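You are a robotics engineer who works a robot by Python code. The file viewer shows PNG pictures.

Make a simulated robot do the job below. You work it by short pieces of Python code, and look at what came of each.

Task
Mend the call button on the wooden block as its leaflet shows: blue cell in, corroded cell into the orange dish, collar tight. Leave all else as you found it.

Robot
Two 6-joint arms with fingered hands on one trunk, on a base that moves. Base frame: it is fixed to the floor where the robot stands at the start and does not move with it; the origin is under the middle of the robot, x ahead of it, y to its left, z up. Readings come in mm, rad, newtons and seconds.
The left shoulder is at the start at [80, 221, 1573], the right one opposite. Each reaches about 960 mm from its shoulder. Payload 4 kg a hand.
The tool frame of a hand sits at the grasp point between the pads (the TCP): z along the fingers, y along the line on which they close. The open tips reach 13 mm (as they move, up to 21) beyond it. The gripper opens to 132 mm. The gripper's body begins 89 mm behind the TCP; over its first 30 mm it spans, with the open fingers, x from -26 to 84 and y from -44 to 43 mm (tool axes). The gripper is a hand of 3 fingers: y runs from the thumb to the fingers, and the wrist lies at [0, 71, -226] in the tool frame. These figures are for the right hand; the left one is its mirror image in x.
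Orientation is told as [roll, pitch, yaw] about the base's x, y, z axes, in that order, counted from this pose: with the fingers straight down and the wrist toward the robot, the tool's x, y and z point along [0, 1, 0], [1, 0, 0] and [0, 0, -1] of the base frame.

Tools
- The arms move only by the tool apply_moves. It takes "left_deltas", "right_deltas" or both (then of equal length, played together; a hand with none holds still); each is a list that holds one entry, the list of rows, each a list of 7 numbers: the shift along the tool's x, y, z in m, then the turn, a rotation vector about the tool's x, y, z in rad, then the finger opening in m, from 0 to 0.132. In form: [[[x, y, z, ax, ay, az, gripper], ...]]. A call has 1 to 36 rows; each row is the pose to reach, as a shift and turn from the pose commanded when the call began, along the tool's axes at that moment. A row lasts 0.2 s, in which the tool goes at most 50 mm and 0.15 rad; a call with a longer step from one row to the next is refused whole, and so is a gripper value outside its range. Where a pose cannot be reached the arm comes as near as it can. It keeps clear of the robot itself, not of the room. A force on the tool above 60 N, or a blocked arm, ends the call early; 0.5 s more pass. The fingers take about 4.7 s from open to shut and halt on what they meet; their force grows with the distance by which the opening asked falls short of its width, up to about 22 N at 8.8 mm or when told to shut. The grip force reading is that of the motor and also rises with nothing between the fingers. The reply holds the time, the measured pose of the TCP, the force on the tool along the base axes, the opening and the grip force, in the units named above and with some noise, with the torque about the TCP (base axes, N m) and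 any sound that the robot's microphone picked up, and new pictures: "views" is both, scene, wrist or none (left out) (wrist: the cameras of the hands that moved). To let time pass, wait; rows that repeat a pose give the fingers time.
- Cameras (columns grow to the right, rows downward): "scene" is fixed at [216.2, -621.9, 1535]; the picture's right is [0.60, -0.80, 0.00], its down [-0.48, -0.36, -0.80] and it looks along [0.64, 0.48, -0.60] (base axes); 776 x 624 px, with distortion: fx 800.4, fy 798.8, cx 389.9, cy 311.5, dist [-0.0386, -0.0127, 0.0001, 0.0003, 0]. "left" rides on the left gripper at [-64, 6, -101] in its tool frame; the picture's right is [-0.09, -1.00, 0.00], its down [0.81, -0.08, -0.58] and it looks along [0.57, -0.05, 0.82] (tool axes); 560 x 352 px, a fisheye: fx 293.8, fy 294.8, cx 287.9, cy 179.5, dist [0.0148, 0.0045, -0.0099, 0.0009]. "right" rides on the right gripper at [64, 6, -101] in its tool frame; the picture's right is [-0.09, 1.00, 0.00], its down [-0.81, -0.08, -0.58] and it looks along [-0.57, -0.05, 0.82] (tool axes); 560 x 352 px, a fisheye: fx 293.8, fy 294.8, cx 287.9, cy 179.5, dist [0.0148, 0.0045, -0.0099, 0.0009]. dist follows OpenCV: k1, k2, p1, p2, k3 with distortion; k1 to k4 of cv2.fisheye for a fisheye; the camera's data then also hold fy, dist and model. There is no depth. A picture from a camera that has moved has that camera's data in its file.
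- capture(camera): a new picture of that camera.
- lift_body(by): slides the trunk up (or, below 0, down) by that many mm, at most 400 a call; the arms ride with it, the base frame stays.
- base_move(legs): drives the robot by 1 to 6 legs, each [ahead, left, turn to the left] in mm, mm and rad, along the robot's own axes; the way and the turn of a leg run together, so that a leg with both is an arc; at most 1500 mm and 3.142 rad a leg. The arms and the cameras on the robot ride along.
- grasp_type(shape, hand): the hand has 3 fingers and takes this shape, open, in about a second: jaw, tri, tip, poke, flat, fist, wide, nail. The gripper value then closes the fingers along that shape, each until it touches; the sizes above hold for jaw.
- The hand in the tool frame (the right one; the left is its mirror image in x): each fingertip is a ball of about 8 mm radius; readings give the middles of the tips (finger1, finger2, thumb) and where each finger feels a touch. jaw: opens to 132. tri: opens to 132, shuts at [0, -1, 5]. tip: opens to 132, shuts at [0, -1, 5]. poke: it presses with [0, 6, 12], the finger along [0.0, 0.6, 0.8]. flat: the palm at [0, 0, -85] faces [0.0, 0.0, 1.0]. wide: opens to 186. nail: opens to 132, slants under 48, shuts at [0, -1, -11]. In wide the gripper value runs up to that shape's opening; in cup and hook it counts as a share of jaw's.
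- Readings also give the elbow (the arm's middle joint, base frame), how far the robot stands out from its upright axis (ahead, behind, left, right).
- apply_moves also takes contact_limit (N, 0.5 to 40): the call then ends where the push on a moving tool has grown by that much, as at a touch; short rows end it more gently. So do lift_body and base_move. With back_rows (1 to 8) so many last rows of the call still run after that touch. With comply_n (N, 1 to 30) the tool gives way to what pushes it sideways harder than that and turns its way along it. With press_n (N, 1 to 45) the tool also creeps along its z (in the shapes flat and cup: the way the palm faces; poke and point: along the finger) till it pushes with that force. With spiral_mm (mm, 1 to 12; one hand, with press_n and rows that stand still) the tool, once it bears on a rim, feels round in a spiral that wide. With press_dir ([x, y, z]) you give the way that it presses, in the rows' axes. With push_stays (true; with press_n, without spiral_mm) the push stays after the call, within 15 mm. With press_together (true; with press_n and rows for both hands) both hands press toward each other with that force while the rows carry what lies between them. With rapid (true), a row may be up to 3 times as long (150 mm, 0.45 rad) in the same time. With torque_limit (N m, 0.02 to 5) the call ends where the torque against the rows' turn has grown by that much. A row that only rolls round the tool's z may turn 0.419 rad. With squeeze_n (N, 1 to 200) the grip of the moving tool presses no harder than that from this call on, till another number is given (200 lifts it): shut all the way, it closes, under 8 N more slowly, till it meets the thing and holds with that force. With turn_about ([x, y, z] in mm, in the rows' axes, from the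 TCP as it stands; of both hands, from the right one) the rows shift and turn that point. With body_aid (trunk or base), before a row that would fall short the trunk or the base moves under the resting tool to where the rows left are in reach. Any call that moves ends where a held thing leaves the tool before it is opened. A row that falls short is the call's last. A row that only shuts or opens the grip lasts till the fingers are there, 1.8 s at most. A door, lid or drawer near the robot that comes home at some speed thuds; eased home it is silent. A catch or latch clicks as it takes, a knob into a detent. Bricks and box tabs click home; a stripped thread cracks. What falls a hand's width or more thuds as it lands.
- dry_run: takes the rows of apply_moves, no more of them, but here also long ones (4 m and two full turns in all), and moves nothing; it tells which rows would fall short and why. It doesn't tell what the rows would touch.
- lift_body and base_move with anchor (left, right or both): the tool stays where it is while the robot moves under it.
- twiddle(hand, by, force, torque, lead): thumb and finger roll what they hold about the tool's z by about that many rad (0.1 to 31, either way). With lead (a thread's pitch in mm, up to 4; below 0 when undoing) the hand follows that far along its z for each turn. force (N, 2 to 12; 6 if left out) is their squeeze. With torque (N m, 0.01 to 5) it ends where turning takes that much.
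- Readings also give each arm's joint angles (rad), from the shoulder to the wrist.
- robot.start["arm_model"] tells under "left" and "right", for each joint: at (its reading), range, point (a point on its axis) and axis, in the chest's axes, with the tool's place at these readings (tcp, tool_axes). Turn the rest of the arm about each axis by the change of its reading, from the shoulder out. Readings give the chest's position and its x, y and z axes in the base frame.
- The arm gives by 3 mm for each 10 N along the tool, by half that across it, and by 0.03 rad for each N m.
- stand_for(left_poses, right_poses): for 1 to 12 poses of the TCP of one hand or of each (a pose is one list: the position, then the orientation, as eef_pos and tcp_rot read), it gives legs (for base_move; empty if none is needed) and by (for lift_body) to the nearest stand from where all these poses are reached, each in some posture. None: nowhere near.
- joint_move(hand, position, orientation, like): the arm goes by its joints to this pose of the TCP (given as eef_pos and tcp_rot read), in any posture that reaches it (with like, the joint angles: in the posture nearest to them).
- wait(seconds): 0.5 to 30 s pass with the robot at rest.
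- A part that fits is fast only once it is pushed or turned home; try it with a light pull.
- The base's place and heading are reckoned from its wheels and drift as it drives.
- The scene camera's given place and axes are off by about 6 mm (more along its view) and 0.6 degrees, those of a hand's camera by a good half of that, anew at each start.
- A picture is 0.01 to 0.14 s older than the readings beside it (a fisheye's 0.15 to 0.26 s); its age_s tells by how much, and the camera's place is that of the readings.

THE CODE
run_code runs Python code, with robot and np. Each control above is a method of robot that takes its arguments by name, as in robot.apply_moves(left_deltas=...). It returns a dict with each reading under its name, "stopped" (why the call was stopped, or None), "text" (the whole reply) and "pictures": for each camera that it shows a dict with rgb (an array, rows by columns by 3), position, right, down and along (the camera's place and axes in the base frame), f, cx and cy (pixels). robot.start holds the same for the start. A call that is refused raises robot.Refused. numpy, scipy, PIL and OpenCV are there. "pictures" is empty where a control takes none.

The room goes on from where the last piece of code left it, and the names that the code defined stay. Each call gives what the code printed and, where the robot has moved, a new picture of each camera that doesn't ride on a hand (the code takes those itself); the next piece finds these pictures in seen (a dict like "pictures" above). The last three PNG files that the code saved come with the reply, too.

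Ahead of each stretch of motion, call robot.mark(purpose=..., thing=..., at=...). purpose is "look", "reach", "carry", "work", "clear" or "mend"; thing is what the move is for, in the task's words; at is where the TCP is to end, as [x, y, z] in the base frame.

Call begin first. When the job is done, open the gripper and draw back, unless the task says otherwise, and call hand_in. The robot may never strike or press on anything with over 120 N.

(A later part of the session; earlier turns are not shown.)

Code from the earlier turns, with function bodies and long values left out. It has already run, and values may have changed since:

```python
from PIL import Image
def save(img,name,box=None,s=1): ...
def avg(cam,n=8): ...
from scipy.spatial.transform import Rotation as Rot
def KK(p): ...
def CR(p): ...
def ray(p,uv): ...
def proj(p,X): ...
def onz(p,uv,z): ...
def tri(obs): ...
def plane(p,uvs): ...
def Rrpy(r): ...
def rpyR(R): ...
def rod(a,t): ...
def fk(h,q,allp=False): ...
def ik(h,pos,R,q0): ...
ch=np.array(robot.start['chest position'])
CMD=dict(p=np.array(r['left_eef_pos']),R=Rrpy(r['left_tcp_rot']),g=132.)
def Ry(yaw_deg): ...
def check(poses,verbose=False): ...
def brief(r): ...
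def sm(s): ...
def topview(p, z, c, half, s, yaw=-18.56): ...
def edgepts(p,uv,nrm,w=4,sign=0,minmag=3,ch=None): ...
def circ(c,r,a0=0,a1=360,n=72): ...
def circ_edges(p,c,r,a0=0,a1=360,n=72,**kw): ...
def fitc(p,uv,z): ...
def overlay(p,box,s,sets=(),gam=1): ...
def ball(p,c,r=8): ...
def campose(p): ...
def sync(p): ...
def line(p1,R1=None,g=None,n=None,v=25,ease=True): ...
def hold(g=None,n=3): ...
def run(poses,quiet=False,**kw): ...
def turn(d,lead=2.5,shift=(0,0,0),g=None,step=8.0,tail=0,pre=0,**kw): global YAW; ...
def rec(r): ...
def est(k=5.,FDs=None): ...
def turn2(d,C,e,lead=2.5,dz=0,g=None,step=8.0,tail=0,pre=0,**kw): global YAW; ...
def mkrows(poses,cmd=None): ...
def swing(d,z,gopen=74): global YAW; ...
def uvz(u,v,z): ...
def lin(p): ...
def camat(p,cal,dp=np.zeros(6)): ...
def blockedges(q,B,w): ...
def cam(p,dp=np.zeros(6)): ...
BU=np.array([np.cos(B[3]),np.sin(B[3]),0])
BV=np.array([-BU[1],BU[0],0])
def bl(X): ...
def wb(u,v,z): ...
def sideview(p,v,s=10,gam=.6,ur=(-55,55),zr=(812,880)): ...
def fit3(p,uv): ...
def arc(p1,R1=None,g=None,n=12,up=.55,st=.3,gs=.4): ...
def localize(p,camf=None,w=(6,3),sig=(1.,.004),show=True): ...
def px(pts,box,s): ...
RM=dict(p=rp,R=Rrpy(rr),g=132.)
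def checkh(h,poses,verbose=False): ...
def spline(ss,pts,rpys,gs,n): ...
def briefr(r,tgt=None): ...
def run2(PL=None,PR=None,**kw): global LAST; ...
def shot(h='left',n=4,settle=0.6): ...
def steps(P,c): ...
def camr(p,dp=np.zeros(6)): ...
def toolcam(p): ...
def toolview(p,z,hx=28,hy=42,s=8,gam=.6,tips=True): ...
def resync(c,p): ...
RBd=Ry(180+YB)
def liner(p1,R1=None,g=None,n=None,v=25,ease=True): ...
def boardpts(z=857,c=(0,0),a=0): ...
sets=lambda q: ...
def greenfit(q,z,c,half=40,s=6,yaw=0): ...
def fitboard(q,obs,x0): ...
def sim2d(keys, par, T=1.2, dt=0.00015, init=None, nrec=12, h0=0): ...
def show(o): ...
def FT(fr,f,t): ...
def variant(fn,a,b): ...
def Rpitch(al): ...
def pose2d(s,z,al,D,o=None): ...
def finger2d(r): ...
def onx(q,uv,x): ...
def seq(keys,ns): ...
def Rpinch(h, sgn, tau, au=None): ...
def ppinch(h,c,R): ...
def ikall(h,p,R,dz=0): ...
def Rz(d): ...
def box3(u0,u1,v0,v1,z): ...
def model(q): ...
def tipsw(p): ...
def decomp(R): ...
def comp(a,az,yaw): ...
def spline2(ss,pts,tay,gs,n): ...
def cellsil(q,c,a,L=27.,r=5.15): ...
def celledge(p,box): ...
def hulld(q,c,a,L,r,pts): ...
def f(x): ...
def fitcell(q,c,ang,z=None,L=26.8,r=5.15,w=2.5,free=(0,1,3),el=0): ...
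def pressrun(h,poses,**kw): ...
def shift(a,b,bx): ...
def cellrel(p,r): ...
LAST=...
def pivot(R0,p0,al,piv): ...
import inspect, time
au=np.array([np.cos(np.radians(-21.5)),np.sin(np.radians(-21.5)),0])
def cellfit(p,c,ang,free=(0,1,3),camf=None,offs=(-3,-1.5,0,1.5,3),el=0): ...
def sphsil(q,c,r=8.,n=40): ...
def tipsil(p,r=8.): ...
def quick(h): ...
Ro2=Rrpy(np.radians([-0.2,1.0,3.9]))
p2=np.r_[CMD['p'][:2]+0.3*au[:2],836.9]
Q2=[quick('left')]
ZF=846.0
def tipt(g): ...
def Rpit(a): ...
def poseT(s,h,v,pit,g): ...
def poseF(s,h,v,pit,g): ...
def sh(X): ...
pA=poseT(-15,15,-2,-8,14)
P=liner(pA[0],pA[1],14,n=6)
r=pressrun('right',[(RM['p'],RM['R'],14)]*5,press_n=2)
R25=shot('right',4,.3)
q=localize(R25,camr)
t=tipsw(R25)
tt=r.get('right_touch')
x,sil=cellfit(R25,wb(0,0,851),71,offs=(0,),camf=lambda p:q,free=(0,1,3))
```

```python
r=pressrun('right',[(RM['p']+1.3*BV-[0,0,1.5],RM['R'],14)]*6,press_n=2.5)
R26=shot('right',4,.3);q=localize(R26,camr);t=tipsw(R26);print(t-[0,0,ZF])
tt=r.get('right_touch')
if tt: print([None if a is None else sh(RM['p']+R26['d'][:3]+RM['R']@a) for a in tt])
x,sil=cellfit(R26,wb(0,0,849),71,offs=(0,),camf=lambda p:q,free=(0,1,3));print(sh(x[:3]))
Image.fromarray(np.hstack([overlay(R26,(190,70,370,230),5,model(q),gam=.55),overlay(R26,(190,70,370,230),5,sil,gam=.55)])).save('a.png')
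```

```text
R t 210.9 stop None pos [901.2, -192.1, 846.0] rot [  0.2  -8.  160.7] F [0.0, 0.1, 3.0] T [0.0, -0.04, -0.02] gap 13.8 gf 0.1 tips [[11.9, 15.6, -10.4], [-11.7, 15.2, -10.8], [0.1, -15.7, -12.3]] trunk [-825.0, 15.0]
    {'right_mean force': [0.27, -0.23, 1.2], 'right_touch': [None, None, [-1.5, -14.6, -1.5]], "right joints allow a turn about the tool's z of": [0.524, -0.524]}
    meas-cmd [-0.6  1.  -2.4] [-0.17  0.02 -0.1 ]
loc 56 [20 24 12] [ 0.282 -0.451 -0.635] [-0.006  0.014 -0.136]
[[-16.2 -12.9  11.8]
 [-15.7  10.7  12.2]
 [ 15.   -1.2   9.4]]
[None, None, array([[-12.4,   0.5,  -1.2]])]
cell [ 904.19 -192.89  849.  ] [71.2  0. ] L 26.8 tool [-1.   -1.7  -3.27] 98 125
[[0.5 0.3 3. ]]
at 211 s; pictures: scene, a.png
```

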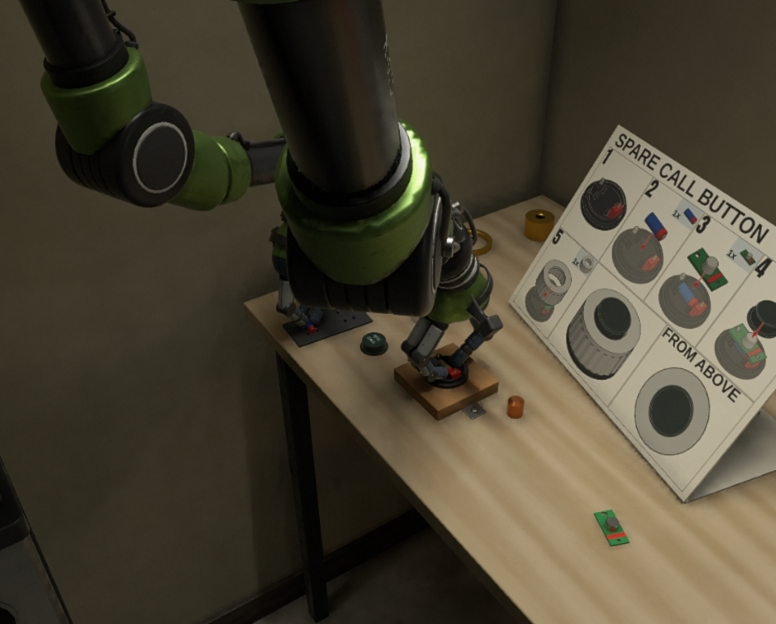

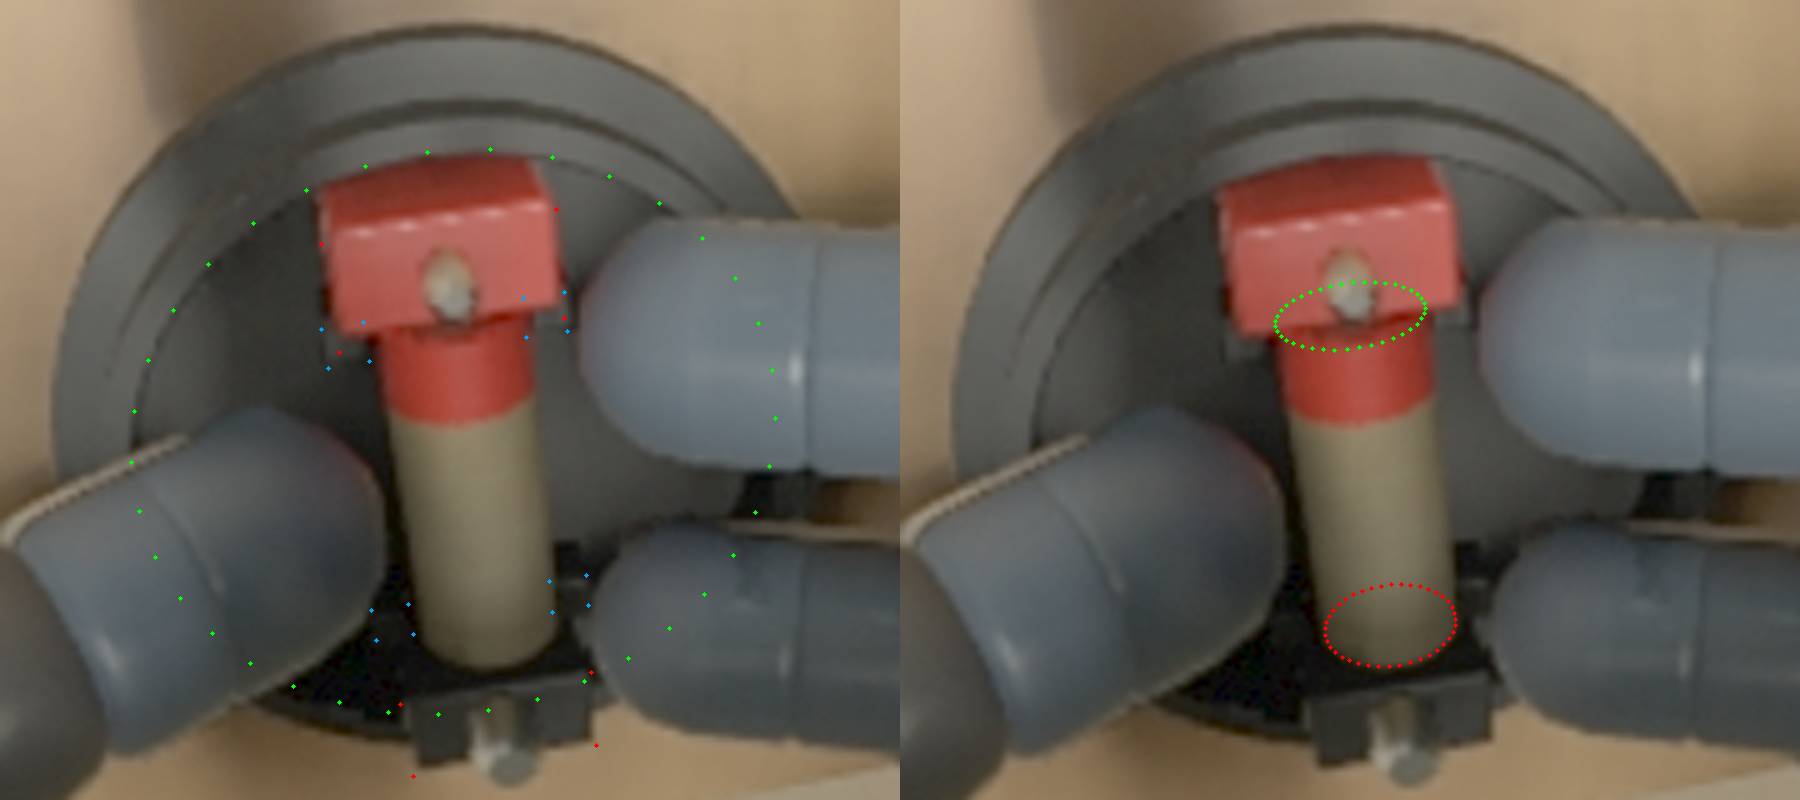

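```python
ZF=844.4
RM['p']=RM['p']+R26['d'][:3]-[0,0,.8]
print([sh(RM['p']+RM['R']@t) for t in tipt(14)])
P=[poseT(s,h,v,-8,14) for s,h,v in [(-14,11.4,-1.5),(-12,11.6,-1.8),(-10.5,11.3,-1.8),(-9.0,10.8,-1.8),(-9,10.8,-.5),(-9,10.8,1),(-9,10.8,2.5),(-9,10.8,2.5),(-9,10.8,2.5),(-9,10.8,2.5),(-9,10.8,2.5)]]
robot.mark(purpose='work',thing='corroded cell, lean the thumb on it',at=P[-1][0].round(1).tolist())
r=run2(None,P)
def fsh(r,k='right_mean force'):
    F=np.array(r.get(k) or r['right_wrist_force']);return np.round([-F@BU,F@BV,F[2]],2)
def rstat(name,c=(0,0,5.15)):
    p=shot('right',3,.1);q=localize(p,camr);globals()[name]=p
    W=lambda a: sh(p['cp']+p['d'][:3]+p['cR']@np.array(a))[0].tolist()
    print('tips',[W(a) for a in p['tips']],'touch',[None if a is None else W(a) for a in LAST.get('right_touch') or []],'F(s,v,h)',fsh(LAST),fsh(LAST,'right_wrist_force'))
    x,sil=cellfit(p,wb(-c[0],c[1],ZF+c[2]),71,offs=(0,),camf=lambda p:q,free=(0,1,3));print('cell',sh(x[:3]))
    Image.fromarray(np.hstack([overlay(p,(190,70,380,240),5,gam=.55),overlay(p,(190,70,380,240),5,sil,gam=.55)])).save('a.png')
    return p,q,x
rstat('R27');
```

```text
[array([[-15.4,  -1. ,   9.6]]), array([[15.7, -1. , 13.1]])]
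R t 213.2 stop None pos [896.4, -187.5, 847.2] rot [  0.2  -8.1 160.6] F [3.0, -1.5, 1.8] T [0.0, 0.02, 0.0] gap 13.8 gf 0.0 tips [[11.9, 15.6, -10.4], [-11.7, 15.2, -10.8], [-0.2, -15.7, -10.7]] trunk [-825.0, 15.0]
    {'right_mean force': [2.88, -1.8, 1.33], 'right_touch': [None, None, [0.4, -10.0, -7.6]], "right joints allow a turn about the tool's z of": [0.524, -0.524]}
    meas-cmd [-0.8  0.6  1.4] [-0.19  0.15 -0.21]
loc 58 [20 25 13] [-0.055 -0.959  1.149] [-0.031  0.02  -0.207]
tips [[22.4, -10.3, 15.0], [21.9, 13.3, 15.3], [-8.7, 1.8, 10.9]] touch [None, None, [-2.6, 1.2, 8.6]] F(s,v,h) [-3.31 -0.76  1.33] [-3.33 -0.43  1.8 ]
cell [ 904.16 -193.1   849.55] [70.8  0. ] L 26.8 tool [ 2.41 -7.57 -4.89] 83 112
cell [[0.5 0.1 5.1]]
at 213 s; pictures: scene, a.png
```

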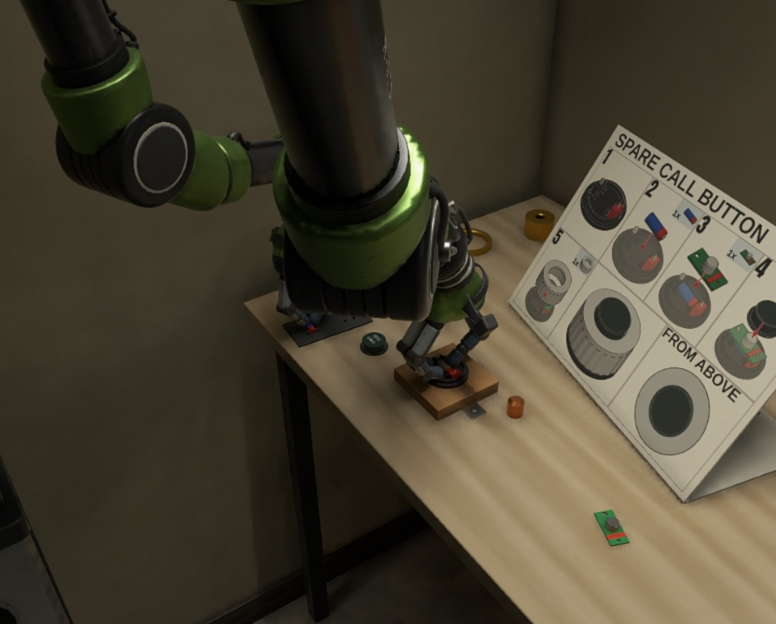

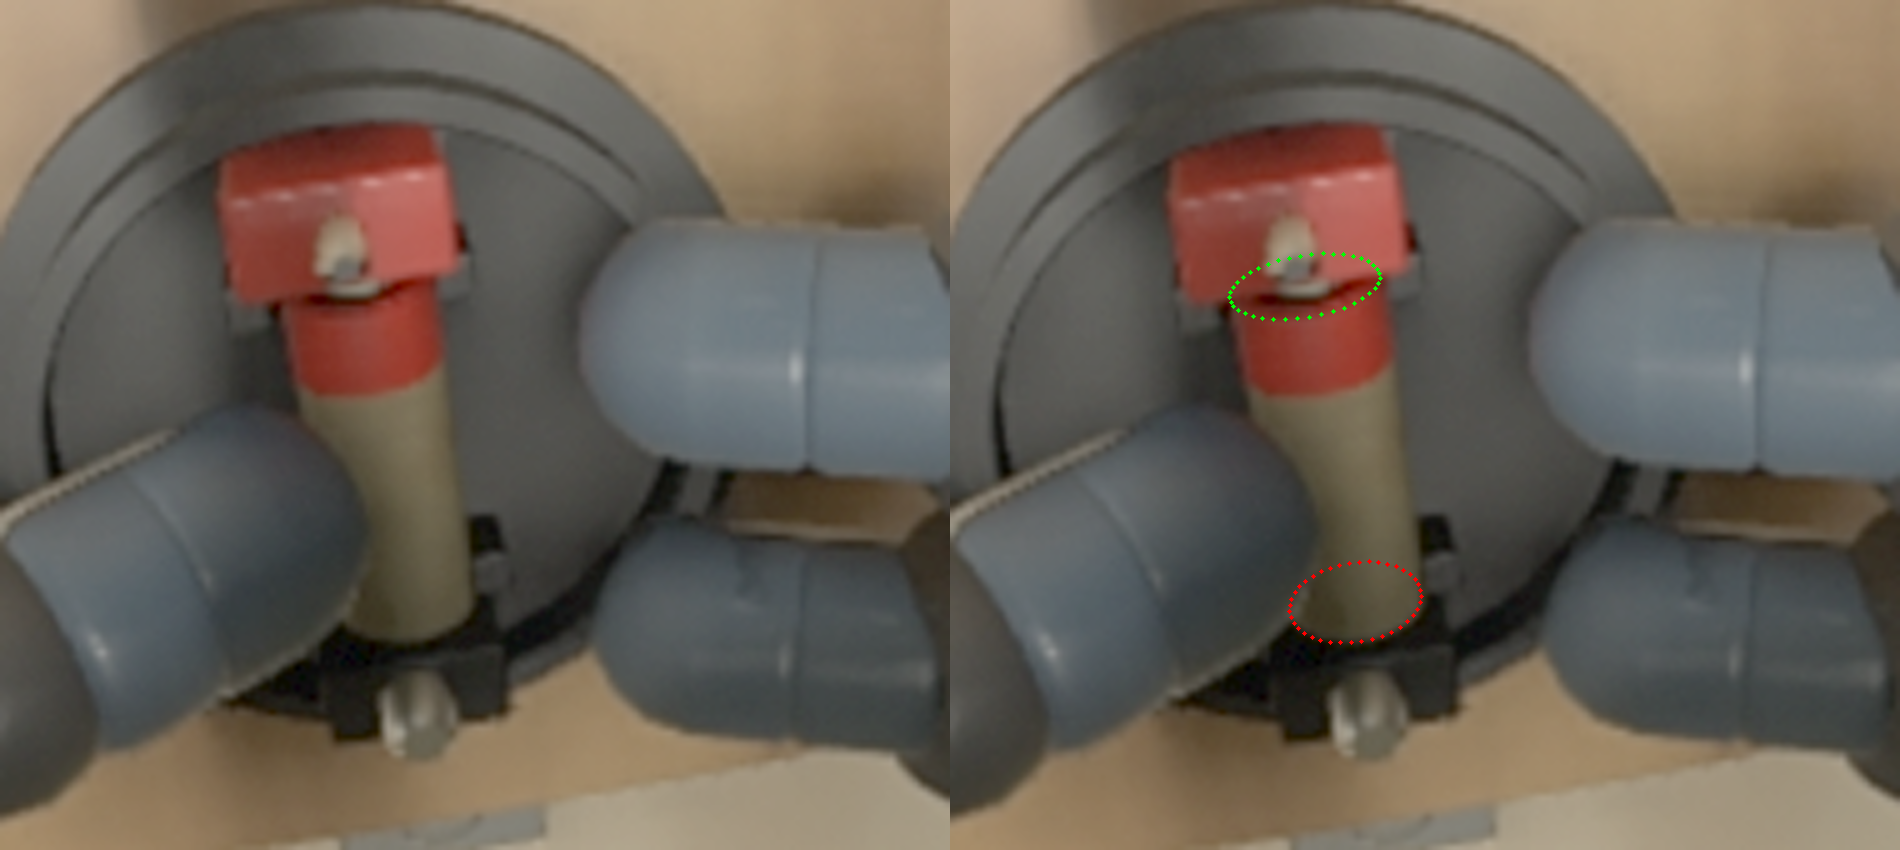

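```python
r=robot.wait(seconds=1.5);LAST=r;briefr(r);print(fsh(r),r['left_mean force'],r['left_finger_force'],r.get('left_touch'),r['left_fingertips'])
```

```text
R t 214.7 stop None pos [896.5, -187.5, 847.1] rot [  0.2  -8.1 160.6] F [4.5, -2.4, 0.2] T [0.0, 0.0, -0.01] gap 14.3 gf 0.1 tips [[11.9, 15.6, -10.4], [-11.7, 15.2, -10.8], [0.2, -16.2, -12.4]] trunk [-825.0, 15.0]
    {'right_mean force': [3.66, -2.68, 0.76], 'right_touch': [None, None, [-0.7, -9.7, -7.6]]}
[-4.34 -1.33  0.76] [-0.01, -0.05, 0.61] 2.5 [[-7.3, 4.3, 13.7], None, [-2.7, -2.3, 9.7]] [[-11.7, 6.8, 4.1], [11.9, 6.9, 5.3], [0.4, -6.5, 2.7]]
at 215 s; pictures: scene
```

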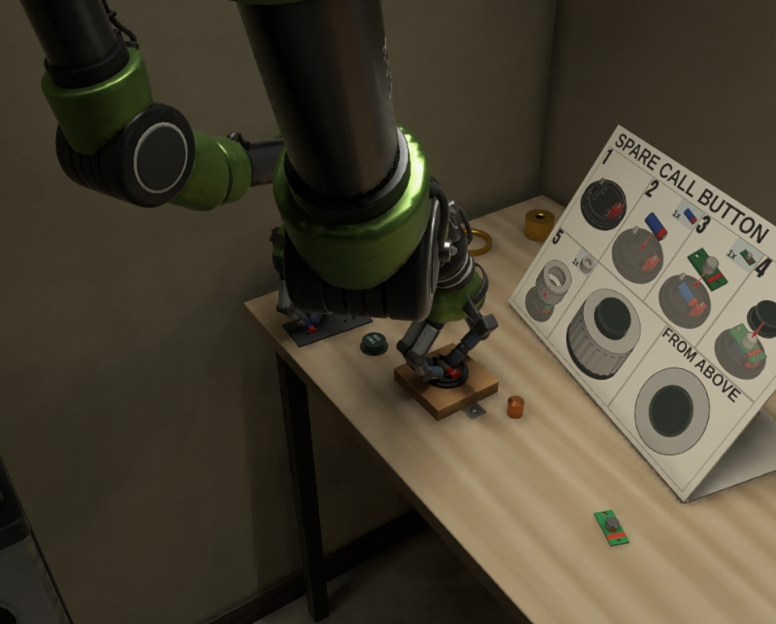

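```python
rstat('R28');
d=np.clip(128+3*(R28['rgb'].astype(int)-R27['rgb']),0,255).astype(np.uint8)
Image.fromarray(np.hstack([overlay(R28,(190,70,380,240),5,gam=.55),overlay(dict(rgb=d),(190,70,380,240),5)])).save('a.png')
print(shift(R27,R28,(240,90,285,125)),shift(R27,R28,(252,135,280,160)),shift(R27,R28,(195,165,240,210)))
print(r['text'])
```

```text
loc 57 [20 24 13] [ 0.169 -1.013  1.111] [-0.034  0.017 -0.155]
tips [[22.1, -10.3, 14.9], [21.7, 13.3, 15.3], [-9.6, 1.4, 12.5]] touch [None, None, [-2.5, 2.3, 8.6]] F(s,v,h) [-4.34 -1.33  0.76] [-5.04 -0.79  0.2 ]
cell [ 904.26 -192.87  849.55] [71.3  0. ] L 26.8 tool [ 2.16 -7.6  -4.89] 84 114
cell [[0.4 0.3 5.1]]
(array([ 0.85, -0.3 ]), 0.97) (array([0.5 , 0.26]), 0.987) (array([0.7, 1.2]), 0.98)
t: 214.7
left_eef_pos: [886.7, 40.6, 841.9]
left_tcp_rot: [0.001, 0.016, 0.098]
left_wrist_force: [0.3, -0.2, 1.2]
left_mean force: [-0.01, -0.05, 0.61]
left_ft_torque: [0.03, 0.02, -0.01]
left_finger_gap: 0.0
left_finger_force: 2.5
left_shape: jaw
left_fingertips: [[-11.7, 6.8, 4.1], [11.9, 6.9, 5.3], [0.4, -6.5, 2.7]]
left_touch: [[-7.3, 4.3, 13.7], -, [-2.7, -2.3, 9.7]]
left_joint angles: [0.393, 0.089, 0.0, 1.192, 0.012, -1.99, 0.017]
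left_elbow: [640.9, 20.3, 1203.5]
right_eef_pos: [896.5, -187.5, 847.1]
right_tcp_rot: [0.004, -0.141, 2.803]
right_wrist_force: [4.5, -2.4, 0.2]
right_mean force: [3.66, -2.68, 0.76]
right_ft_torque: [0.0, 0.0, -0.01]
right_finger_gap: 14.3
right_finger_force: 0.1
right_shape: nail
right_fingertips: [[11.9, 15.6, -10.4], [-11.7, 15.2, -10.8], [0.2, -16.2, -12.4]]
right_touch: [-, -, [-0.7, -9.7, -7.6]]
right_joint angles: [-0.808, 0.384, 0.0, 0.822, -0.534, -0.887, -2.033]
right_elbow: [591.4, -320.9, 1238.9]
trunk travel left (down, up): [-825.0, 15.0]
robot x, y, heading: [429.4, -171.2, -0.313]
stands out: [533.0, 290.0, 428.0, 321.0]
chest position: [430.0, -169.5, 1574.4]
chest axes: [[0.9516, -0.3072, -0.0025], [0.3072, 0.9516, -0.001], [0.0027, 0.0002, 1.0]]
at 215 s; pictures: a.png
```

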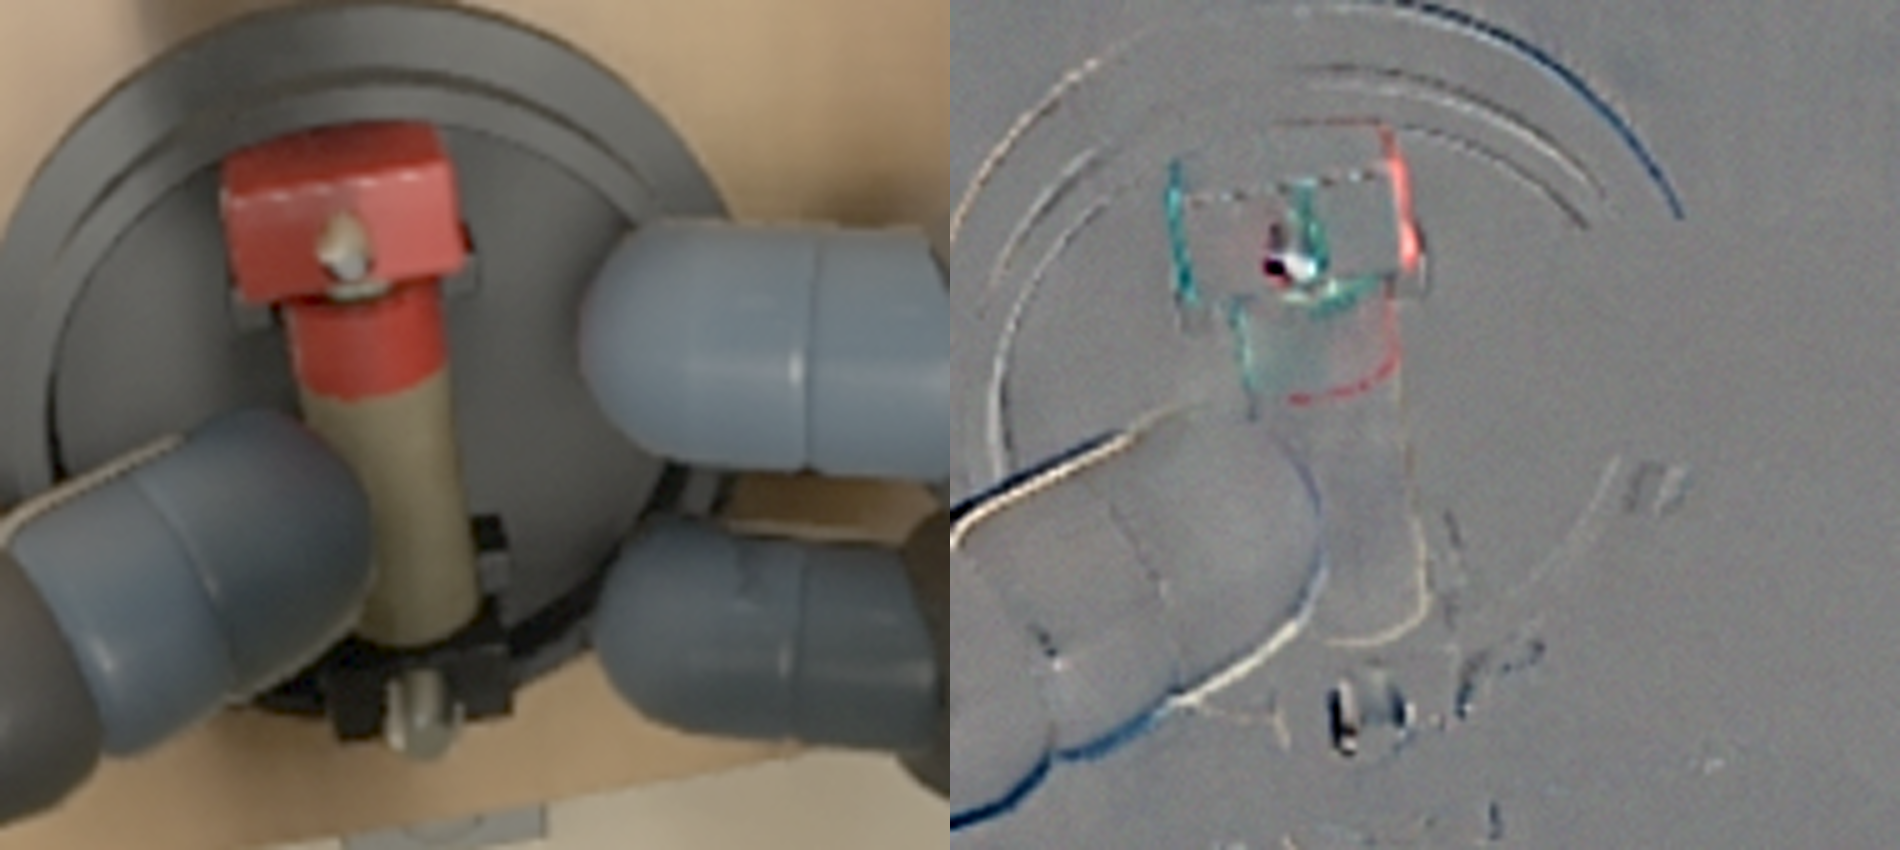

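```python
import math
def sim2d(path,mu=.35,mun=.3,muc=.4,kn=1.7,off=(0,0),creep=0.,ch=5.,N=900,nail=((1.6,10.9),(5.3,8.9)),c0=(0.3,5.15),trace=False):
    # path rows: thumb s,h,pitch,g ; overdamped cell; soft thumb mount
    x,z=c0;r=5.15;ex=ez=0.;br={};W=.05;out=[];prev=None;fmax=0
    vx=vz=w=0.
    for i in range(len(path)-1):
        for k in range(N):
            t=(k+1)/N;s,h,pit,g=[a+(b-a)*t for a,b in zip(path[i],path[i+1])];s+=off[0];h+=off[1]
            a=math.radians(pit);ca,sa=math.cos(a),math.sin(a);L=g+17.3
            f=lambda y,d:(y*ca-d*sa,-y*sa-d*ca)
            T=(s+ex,h+ez);n1=f(*nail[0]);F=f(L,.9);F=(s+F[0],h+F[1]);n2=f(-nail[1][0],nail[1][1])
            B=[(T,8.5,1.7,mu),((T[0]+n1[0],T[1]+n1[1]),0,kn,mun),(F,8.5,3.4,mu),((F[0]+n2[0],F[1]+n2[1]),0,2*kn,mun),
               ((x,0.),0,8,muc),((min(max(x,5.5),8.4),min(z,ch)),0,8,muc),((min(max(x,-8.4),-5.5),min(z,ch)),0,8,muc)]
            fx=0;fz=-W;tq=0;tx=tz=0
            for j,(P,R,K,m) in enumerate(B):
                dx,dz=x-P[0],z-P[1];d=math.hypot(dx,dz);pen=r+R-d
                if pen<=0: br[j]=0.;continue
                nx,nz=dx/d,dz/d;fn=K*pen;rc=r-pen/2;tX,tZ=-nz,nx
                if j<4 and prev: bx,bz=P[0]-prev[0][j][0][0],P[1]-prev[0][j][0][1];bw=-(a-prev[1])
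                else: bx=bz=bw=0
                sl=(vx-bx)*tX+(vz-bz)*tZ-w*rc-bw*(R-pen/2)
                ft=br.get(j,0.)-8*sl
                if j<4: ft*=1-min(1,8*creep*.2/N)
                ft=max(-m*fn,min(m*fn,ft));br[j]=ft
                gx,gz=fn*nx+ft*tX,fn*nz+ft*tZ;fx+=gx;fz+=gz;tq-=ft*rc
                if j<2: tx-=gx;tz-=gz
            prev=(B,a);q=.02
            vx=.8*vx+q*fx;vz=.8*vz+q*fz;w=.8*w+q*tq/20;x+=vx;z+=vz
            ex+=q*(tx-3*ex);ez+=q*(tz-2.5*ez);fmax=max(fmax,math.hypot(tx,tz))
        out.append((x,z,math.hypot(tx,tz)))
    return np.array(out).round(1) if trace else (round(x,1),round(z,1),round(fmax,1))
def rollpath(th0=30,D=(10.4,10.4,10.5,10.7,11.2,12,13),pits=(-13,-11,-8,-5,-2,1,4)):
    P=[(-13,10.9,pits[0],3.5)]
    for ph,d,pit in zip((0,12,24,36,48,60,72),D,pits):
        th=min(th0+.356*ph+.64*(pit-pits[0]),58+pit);C=np.array([5.5-5.15*np.cos(np.radians(ph)),5+5.15*np.sin(np.radians(ph))])
        P.append((C[0]-d*np.cos(np.radians(th)),C[1]+d*np.sin(np.radians(th)),pit,3.5))
    P+=[(0.3,22,6,3.5),(1.5,22,7,3.5)]
    return P
P2=rollpath();print(np.round(P2,1))
t0=time.time()
for mu,mun,kn,cr in [(.25,.2,1.7,0),(.35,.3,1.7,0),(.35,.3,8,0),(.5,.5,8,0),(1,.3,8,0),(1,1,1.7,0),(1,.3,8,1.),(1,.3,1.7,3.)]:
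    print(mu,mun,kn,cr,sim2d(P2,mu,mun,kn=kn,creep=cr,trace=True).tolist())
print(time.time()-t0)
```

```text
[[-13.   10.9 -13.    3.5]
 [ -8.7  10.2 -13.    3.5]
 [ -8.   12.1 -11.    3.5]
 [ -7.   14.1  -8.    3.5]
 [ -5.8  16.   -5.    3.5]
 [ -4.5  17.9  -2.    3.5]
 [ -3.3  19.7   1.    3.5]
 [ -2.2  21.4   4.    3.5]
 [  0.3  22.    6.    3.5]
 [  1.5  22.    7.    3.5]]
0.25 0.2 1.7 0 [[0.7, 5.0, 3.2], [0.7, 5.1, 2.7], [0.6, 5.0, 2.0], [0.6, 5.1, 1.9], [0.7, 5.9, 2.0], [1.0, 6.9, 1.9], [1.4, 7.8, 1.4], [2.2, 8.5, 2.4], [2.6, 8.8, 2.9]]
0.35 0.3 1.7 0 [[0.7, 5.0, 3.2], [0.8, 5.9, 3.1], [1.2, 7.0, 3.0], [1.7, 7.9, 2.8], [2.4, 8.8, 2.3], [3.1, 9.4, 1.5], [3.7, 9.7, 0.6], [5.4, 10.0, 0.9], [6.4, 10.0, 0.9]]
0.35 0.3 8 0 [[0.7, 5.0, 3.2], [0.8, 5.9, 3.1], [1.1, 7.0, 3.0], [1.7, 7.9, 2.8], [2.4, 8.7, 2.3], [3.1, 9.3, 1.5], [3.7, 9.7, 0.6], [5.6, 10.1, 0.7], [6.6, 10.0, 0.8]]
0.5 0.5 8 0 [[0.6, 5.0, 3.2], [0.8, 5.8, 3.1], [1.1, 6.9, 3.0], [1.6, 7.8, 2.8], [2.3, 8.7, 2.3], [3.0, 9.3, 1.5], [3.6, 9.7, 0.6], [5.6, 10.1, 0.8], [6.6, 10.0, 0.9]]
1 0.3 8 0 [[0.6, 4.9, 3.2], [0.8, 5.6, 3.0], [1.0, 6.7, 2.9], [1.5, 7.7, 2.7], [2.2, 8.5, 2.2], [2.9, 9.2, 1.6], [3.4, 9.6, 0.8], [5.6, 10.1, 0.7], [6.6, 10.0, 0.9]]
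1 1 1.7 0 [[0.7, 5.0, 3.2], [0.8, 5.8, 3.1], [1.1, 6.8, 3.0], [1.6, 7.8, 2.8], [2.3, 8.7, 2.3], [3.0, 9.3, 1.5], [3.6, 9.7, 0.6], [4.9, 10.0, 1.4], [6.4, 10.0, 1.0]]
1 0.3 8 1.0 [[0.6, 5.0, 3.2], [0.8, 5.6, 3.0], [1.0, 6.6, 2.9], [1.4, 7.5, 2.7], [2.0, 8.4, 2.3], [2.7, 9.0, 1.8], [3.3, 9.5, 1.0], [5.6, 10.1, 0.8], [6.6, 10.0, 0.9]]
1 0.3 1.7 3.0 [[0.7, 5.0, 3.2], [0.7, 5.5, 3.0], [0.9, 6.4, 2.8], [1.2, 7.2, 2.6], [1.7, 8.0, 2.3], [2.3, 8.7, 1.8], [2.9, 9.3, 0.9], [4.0, 9.7, 1.9], [6.3, 10.0, 1.0]]
0.560692548751831
at 215 s; pictures: none, as the robot has not moved
```

```python
cases=[(.28,.2,1.7,0),(.35,.3,8,0),(.5,.5,1.7,0),(1,1,8,0),(1,.3,1.7,3.)]
offs=[(0,0),(1.2,0),(-1.2,0),(0,1.2),(0,-1.2),(1,-1),(-1,1),(1.2,1.2)]
def ev(P):
    for mu,mun,kn,cr in cases: print(mu,mun,kn,cr,[sim2d(P,mu,mun,kn=kn,creep=cr,off=o) for o in offs])
PA=[(-13,11,-13,3.5),(-8.5,10.4,-13,3.5),(-7.6,12,-12,3.5),(-6.8,13.7,-11,3.5),(-5.8,15.3,-9,3.5),(-4.5,16.9,-6,3.5),(-3.2,18.3,-2,3.5),(-1.9,19.4,2,3.5),(-1,20,5,3.5),(-.8,20,6,3.5),(-.8,20,6,3.5),(-.8,20,6,3.5)]
ev(PA);print(sim2d(PA,.35,.3,trace=True).tolist())
PB=PA[:6]+[(-3.5,18.6,-2,3.5),(-2.4,20.2,2,3.5),(-1.2,21.2,6,3.5),(0,21.5,9,3.5),(-1,20.3,8,3.5),(-1,20.3,8,3.5),(-1,20.3,8,3.5)]
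print();ev(PB)
```

```text
0.28 0.2 1.7 0 [(1.9, 8.1, 3.5), (2.6, 8.6, 4.9), (3.4, 9.4, 2.5), (2.1, 8.5, 2.8), (4.1, 9.5, 4.1), (2.3, 8.2, 5.2), (1.6, 8.0, 2.0), (2.9, 9.0, 4.1)]
0.35 0.3 8 0 [(4.1, 9.6, 3.6), (5.7, 9.9, 4.6), (3.3, 9.4, 2.5), (4.3, 9.8, 3.0), (4.0, 9.5, 4.1), (5.3, 9.7, 4.9), (3.5, 9.6, 2.2), (5.8, 10.0, 4.0)]
0.5 0.5 1.7 0 [(4.0, 9.6, 3.6), (4.8, 9.7, 4.6), (3.4, 9.4, 2.5), (3.9, 9.7, 3.0), (4.0, 9.5, 4.1), (4.6, 9.6, 4.9), (3.5, 9.6, 2.3), (4.8, 9.8, 4.0)]
1 1 8 0 [(3.8, 9.4, 3.5), (5.6, 9.9, 4.6), (3.1, 9.2, 2.4), (4.3, 9.8, 3.0), (3.7, 9.3, 4.0), (5.0, 9.7, 4.9), (3.5, 9.6, 2.2), (5.8, 10.0, 4.0)]
1 0.3 1.7 3.0 [(3.4, 9.3, 3.4), (4.6, 9.7, 4.5), (2.7, 9.0, 2.4), (3.7, 9.6, 2.9), (3.2, 9.0, 4.0), (4.2, 9.5, 4.8), (3.1, 9.4, 2.2), (4.7, 9.8, 3.9)]
[[0.7, 5.1, 3.3], [0.9, 6.0, 3.6], [1.3, 7.1, 3.4], [1.8, 7.9, 3.2], [2.5, 8.7, 3.0], [3.1, 9.1, 2.8], [3.7, 9.5, 2.6], [4.0, 9.6, 2.4], [4.0, 9.6, 2.5], [4.0, 9.6, 2.5], [4.0, 9.6, 2.5]]

0.28 0.2 1.7 0 [(1.8, 8.1, 3.5), (2.6, 8.7, 4.9), (3.2, 9.4, 2.5), (2.0, 8.5, 2.8), (3.9, 9.5, 4.1), (2.2, 8.2, 5.1), (1.5, 8.0, 2.0), (2.7, 9.0, 4.1)]
0.35 0.3 8 0 [(3.9, 9.6, 3.6), (5.3, 9.9, 4.6), (3.1, 9.4, 2.5), (4.1, 9.8, 3.0), (3.8, 9.5, 4.1), (5.0, 9.7, 4.9), (3.1, 9.4, 2.2), (5.3, 10.0, 4.0)]
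0.5 0.5 1.7 0 [(3.8, 9.6, 3.6), (4.8, 9.8, 4.6), (3.2, 9.4, 2.5), (3.9, 9.8, 3.0), (3.8, 9.5, 4.1), (4.4, 9.6, 4.9), (3.0, 9.4, 2.3), (5.2, 10.0, 4.0)]
1 1 8 0 [(3.7, 9.5, 3.5), (5.2, 9.9, 4.6), (2.9, 9.2, 2.4), (4.1, 9.8, 3.0), (3.5, 9.3, 4.0), (4.8, 9.8, 4.9), (3.0, 9.4, 2.2), (5.3, 10.0, 4.0)]
1 0.3 1.7 3.0 [(3.2, 9.3, 3.4), (4.3, 9.6, 4.5), (2.5, 8.9, 2.4), (3.9, 9.7, 2.9), (3.0, 9.0, 4.0), (3.9, 9.4, 4.8), (2.9, 9.3, 2.2), (5.4, 10.0, 3.9)]
at 215 s; pictures: none, as the robot has not moved
```

```python
K=[(-10.3,10.3,1.8,-10.5,11),(-10.3,10.0,1.2,-13,8),(-9.3,9.9,.8,-15,5),(-8.4,9.9,.7,-15,5),(-8.4,9.9,.7,-15,5),
   (-8.0,10.7,.7,-14.5,5),(-7.5,11.6,.7,-14,5),(-6.7,13.2,.7,-12.5,5),(-5.7,14.9,.7,-10,5),(-4.4,16.6,.7,-6.5,5),(-3.1,18.0,.7,-2.5,5),(-2.0,19.1,.7,1.5,5)]
P=[poseT(*k) for k in K];P+=[P[-1]]*2
print([sh(p+R@tipt(g)[1])[0].tolist() for p,R,g in P])
if checkh('right',P)<.003:
    robot.mark(purpose='work',thing='corroded cell, roll it up out of its seat',at=P[-1][0].round(1).tolist())
    r=run2(None,P,squeeze_n=200)
    rstat('R29',(3.5,0,9.4));
```

```text
[[17.7, 1.8, 14.6], [14.6, 1.2, 14.8], [12.5, 0.8, 14.8], [13.4, 0.7, 14.8], [13.4, 0.7, 14.8], [13.8, 0.7, 15.4], [14.4, 0.7, 16.1], [15.3, 0.7, 17.1], [16.4, 0.7, 17.9], [17.9, 0.7, 18.2], [19.2, 0.7, 18.1], [20.3, 0.7, 17.6], [20.3, 0.7, 17.6], [20.3, 0.7, 17.6]]
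right ik worst 0.0 margin 0.62 maxstep 0.093 qend [-0.87   0.298  0.     0.929 -0.737 -0.871 -1.864]
R t 217.7 stop None pos [894.8, -189.3, 854.0] rot [  0.3   1.6 160.5] F [4.1, -1.5, 1.9] T [0.0, -0.01, 0.01] gap 9.6 gf 4.8 tips [[12.2, 10.3, -12.5], [-12.1, 10.0, -12.6], [-0.1, -13.9, -11.8]] trunk [-825.0, 15.0]
    {'right_mean force': [5.54, -1.77, 2.46], 'right_touch': [None, None, [0.7, -12.4, -2.1]], "right joints allow a turn about the tool's z of": [0.873, -0.698]}
    meas-cmd [-1.2  0.3  2.6] [-0.3  -0.   -0.31]
loc 49 [23 13 13] [-0.078 -0.313  0.794] [-0.016  0.006 -0.344]
tips [[19.9, -11.8, 20.0], [19.6, 12.5, 20.1], [-4.3, 0.5, 20.0]] touch [None, None, [-3.0, -0.3, 10.2]] F(s,v,h) [-5.81  0.15  2.46] [-4.37 -0.07  1.9 ]
cell [ 901.68 -192.16  853.8 ] [77.8  0. ] L 26.8 tool [ 0.53 -6.29 -2.24] 44 65
cell [[3.1 0.2 9.4]]
at 218 s; pictures: scene, a.png
```

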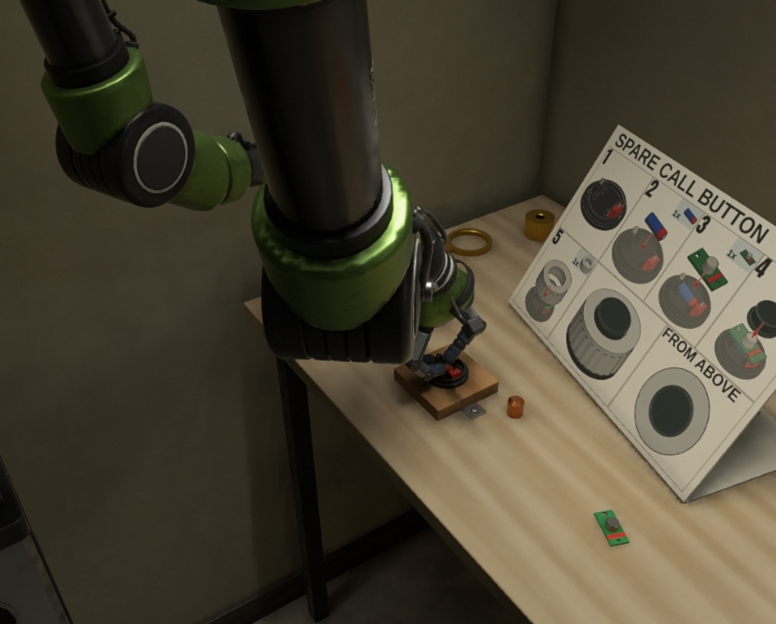

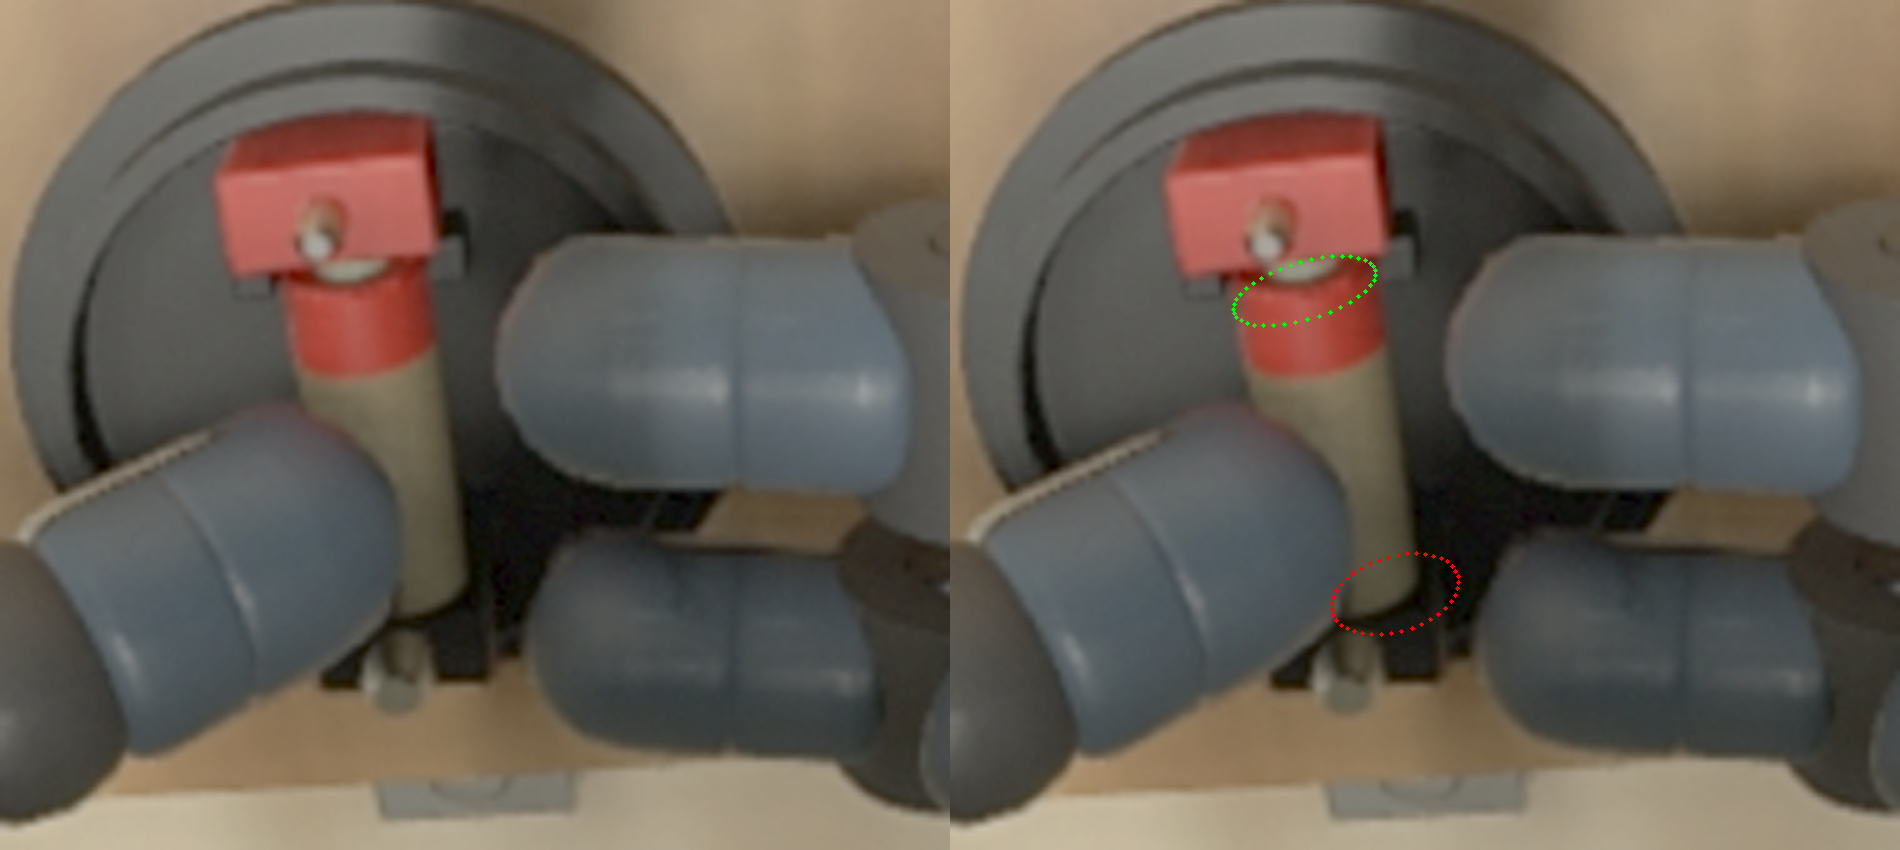

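```python
def cellsh(p,v=0.3,h0s=(5,6.5,8,9.5),s0s=(0.5,),show=True):
    q=camr(p,p['d']) if p['h']=='right' else cam(p,p['d']);best=None
    for s0 in s0s:
      for h0 in h0s:
        x,e,sil=fitcell(q,wb(-s0,v,ZF+h0),np.radians(70.84),L=26.8)
        a=np.array([np.cos(x[3]),np.sin(x[3]),0]);sc=(abs(hulld(q,x[:3],a,26.8,5.15,e))<.7).sum()
        if best is None or sc>best[0]: best=(sc,x,sil)
    sc,x,sil=best;d=x[:3]-q['position'];t=(v-bl(x[:3])[1])/(d@BV);X=x[:3]+d*t
    if show: print('cell s,v,h',sh(X),'yaw',np.degrees(x[3]).round(1),sc)
    return X,sil,q
ims=[]
for p in (R26,R28,R29):
    X,sil,q=cellsh(p)
    ch=lambda h:proj(q,np.r_[box3(5.5,8.4,10.5,13.5,ZF+h),box3(-5.5,-8.4,10.5,13.5,ZF+h),box3(5.5,8.4,-10.5,-13.5,ZF+h),box3(-5.5,-8.4,-10.5,-13.5,ZF+h)])
    c=proj(q,wb(0,0,850)[None])[0].astype(int);bx=(c[0]-40,c[1]-70,c[0]+45,c[1]+60)
    ims.append(overlay(p,bx,7,[*sil,ch(0),ch(5)],gam=.45))
Image.fromarray(np.hstack(ims)).save('a.png')
```

```text
cell s,v,h [[0.5 0.3 4.4]] yaw 71.2 92
Traceback (most recent call last):
  File "code111", line 16, in <module>
    c=proj(q,wb(0,0,850)[None])[0].astype(int);bx=(c[0]-40,c[1]-70,c[0]+45,c[1]+60)
                                                   ~^^^
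IndexError: invalid index to scalar variable.
at 218 s; pictures: none, as the robot has not moved
```

```python
ims=[]
for p in (R26,R28,R29):
    X,sil,q=cellsh(p)
    c=np.ravel(proj(q,wb(0,0,850))).astype(int);bx=(c[0]-40,c[1]-70,c[0]+45,c[1]+60)
    ims.append(overlay(p,bx,7,[*sil,ch(0),ch(5)],gam=.45))
Image.fromarray(np.hstack(ims)).save('a.png')
```

```text
cell s,v,h [[0.5 0.3 4.4]] yaw 71.2 92
cell s,v,h [[0.4 0.3 5.2]] yaw 71.3 83
cell s,v,h [[1.  0.3 6.8]] yaw 70.7 80
at 218 s; pictures: a.png
```

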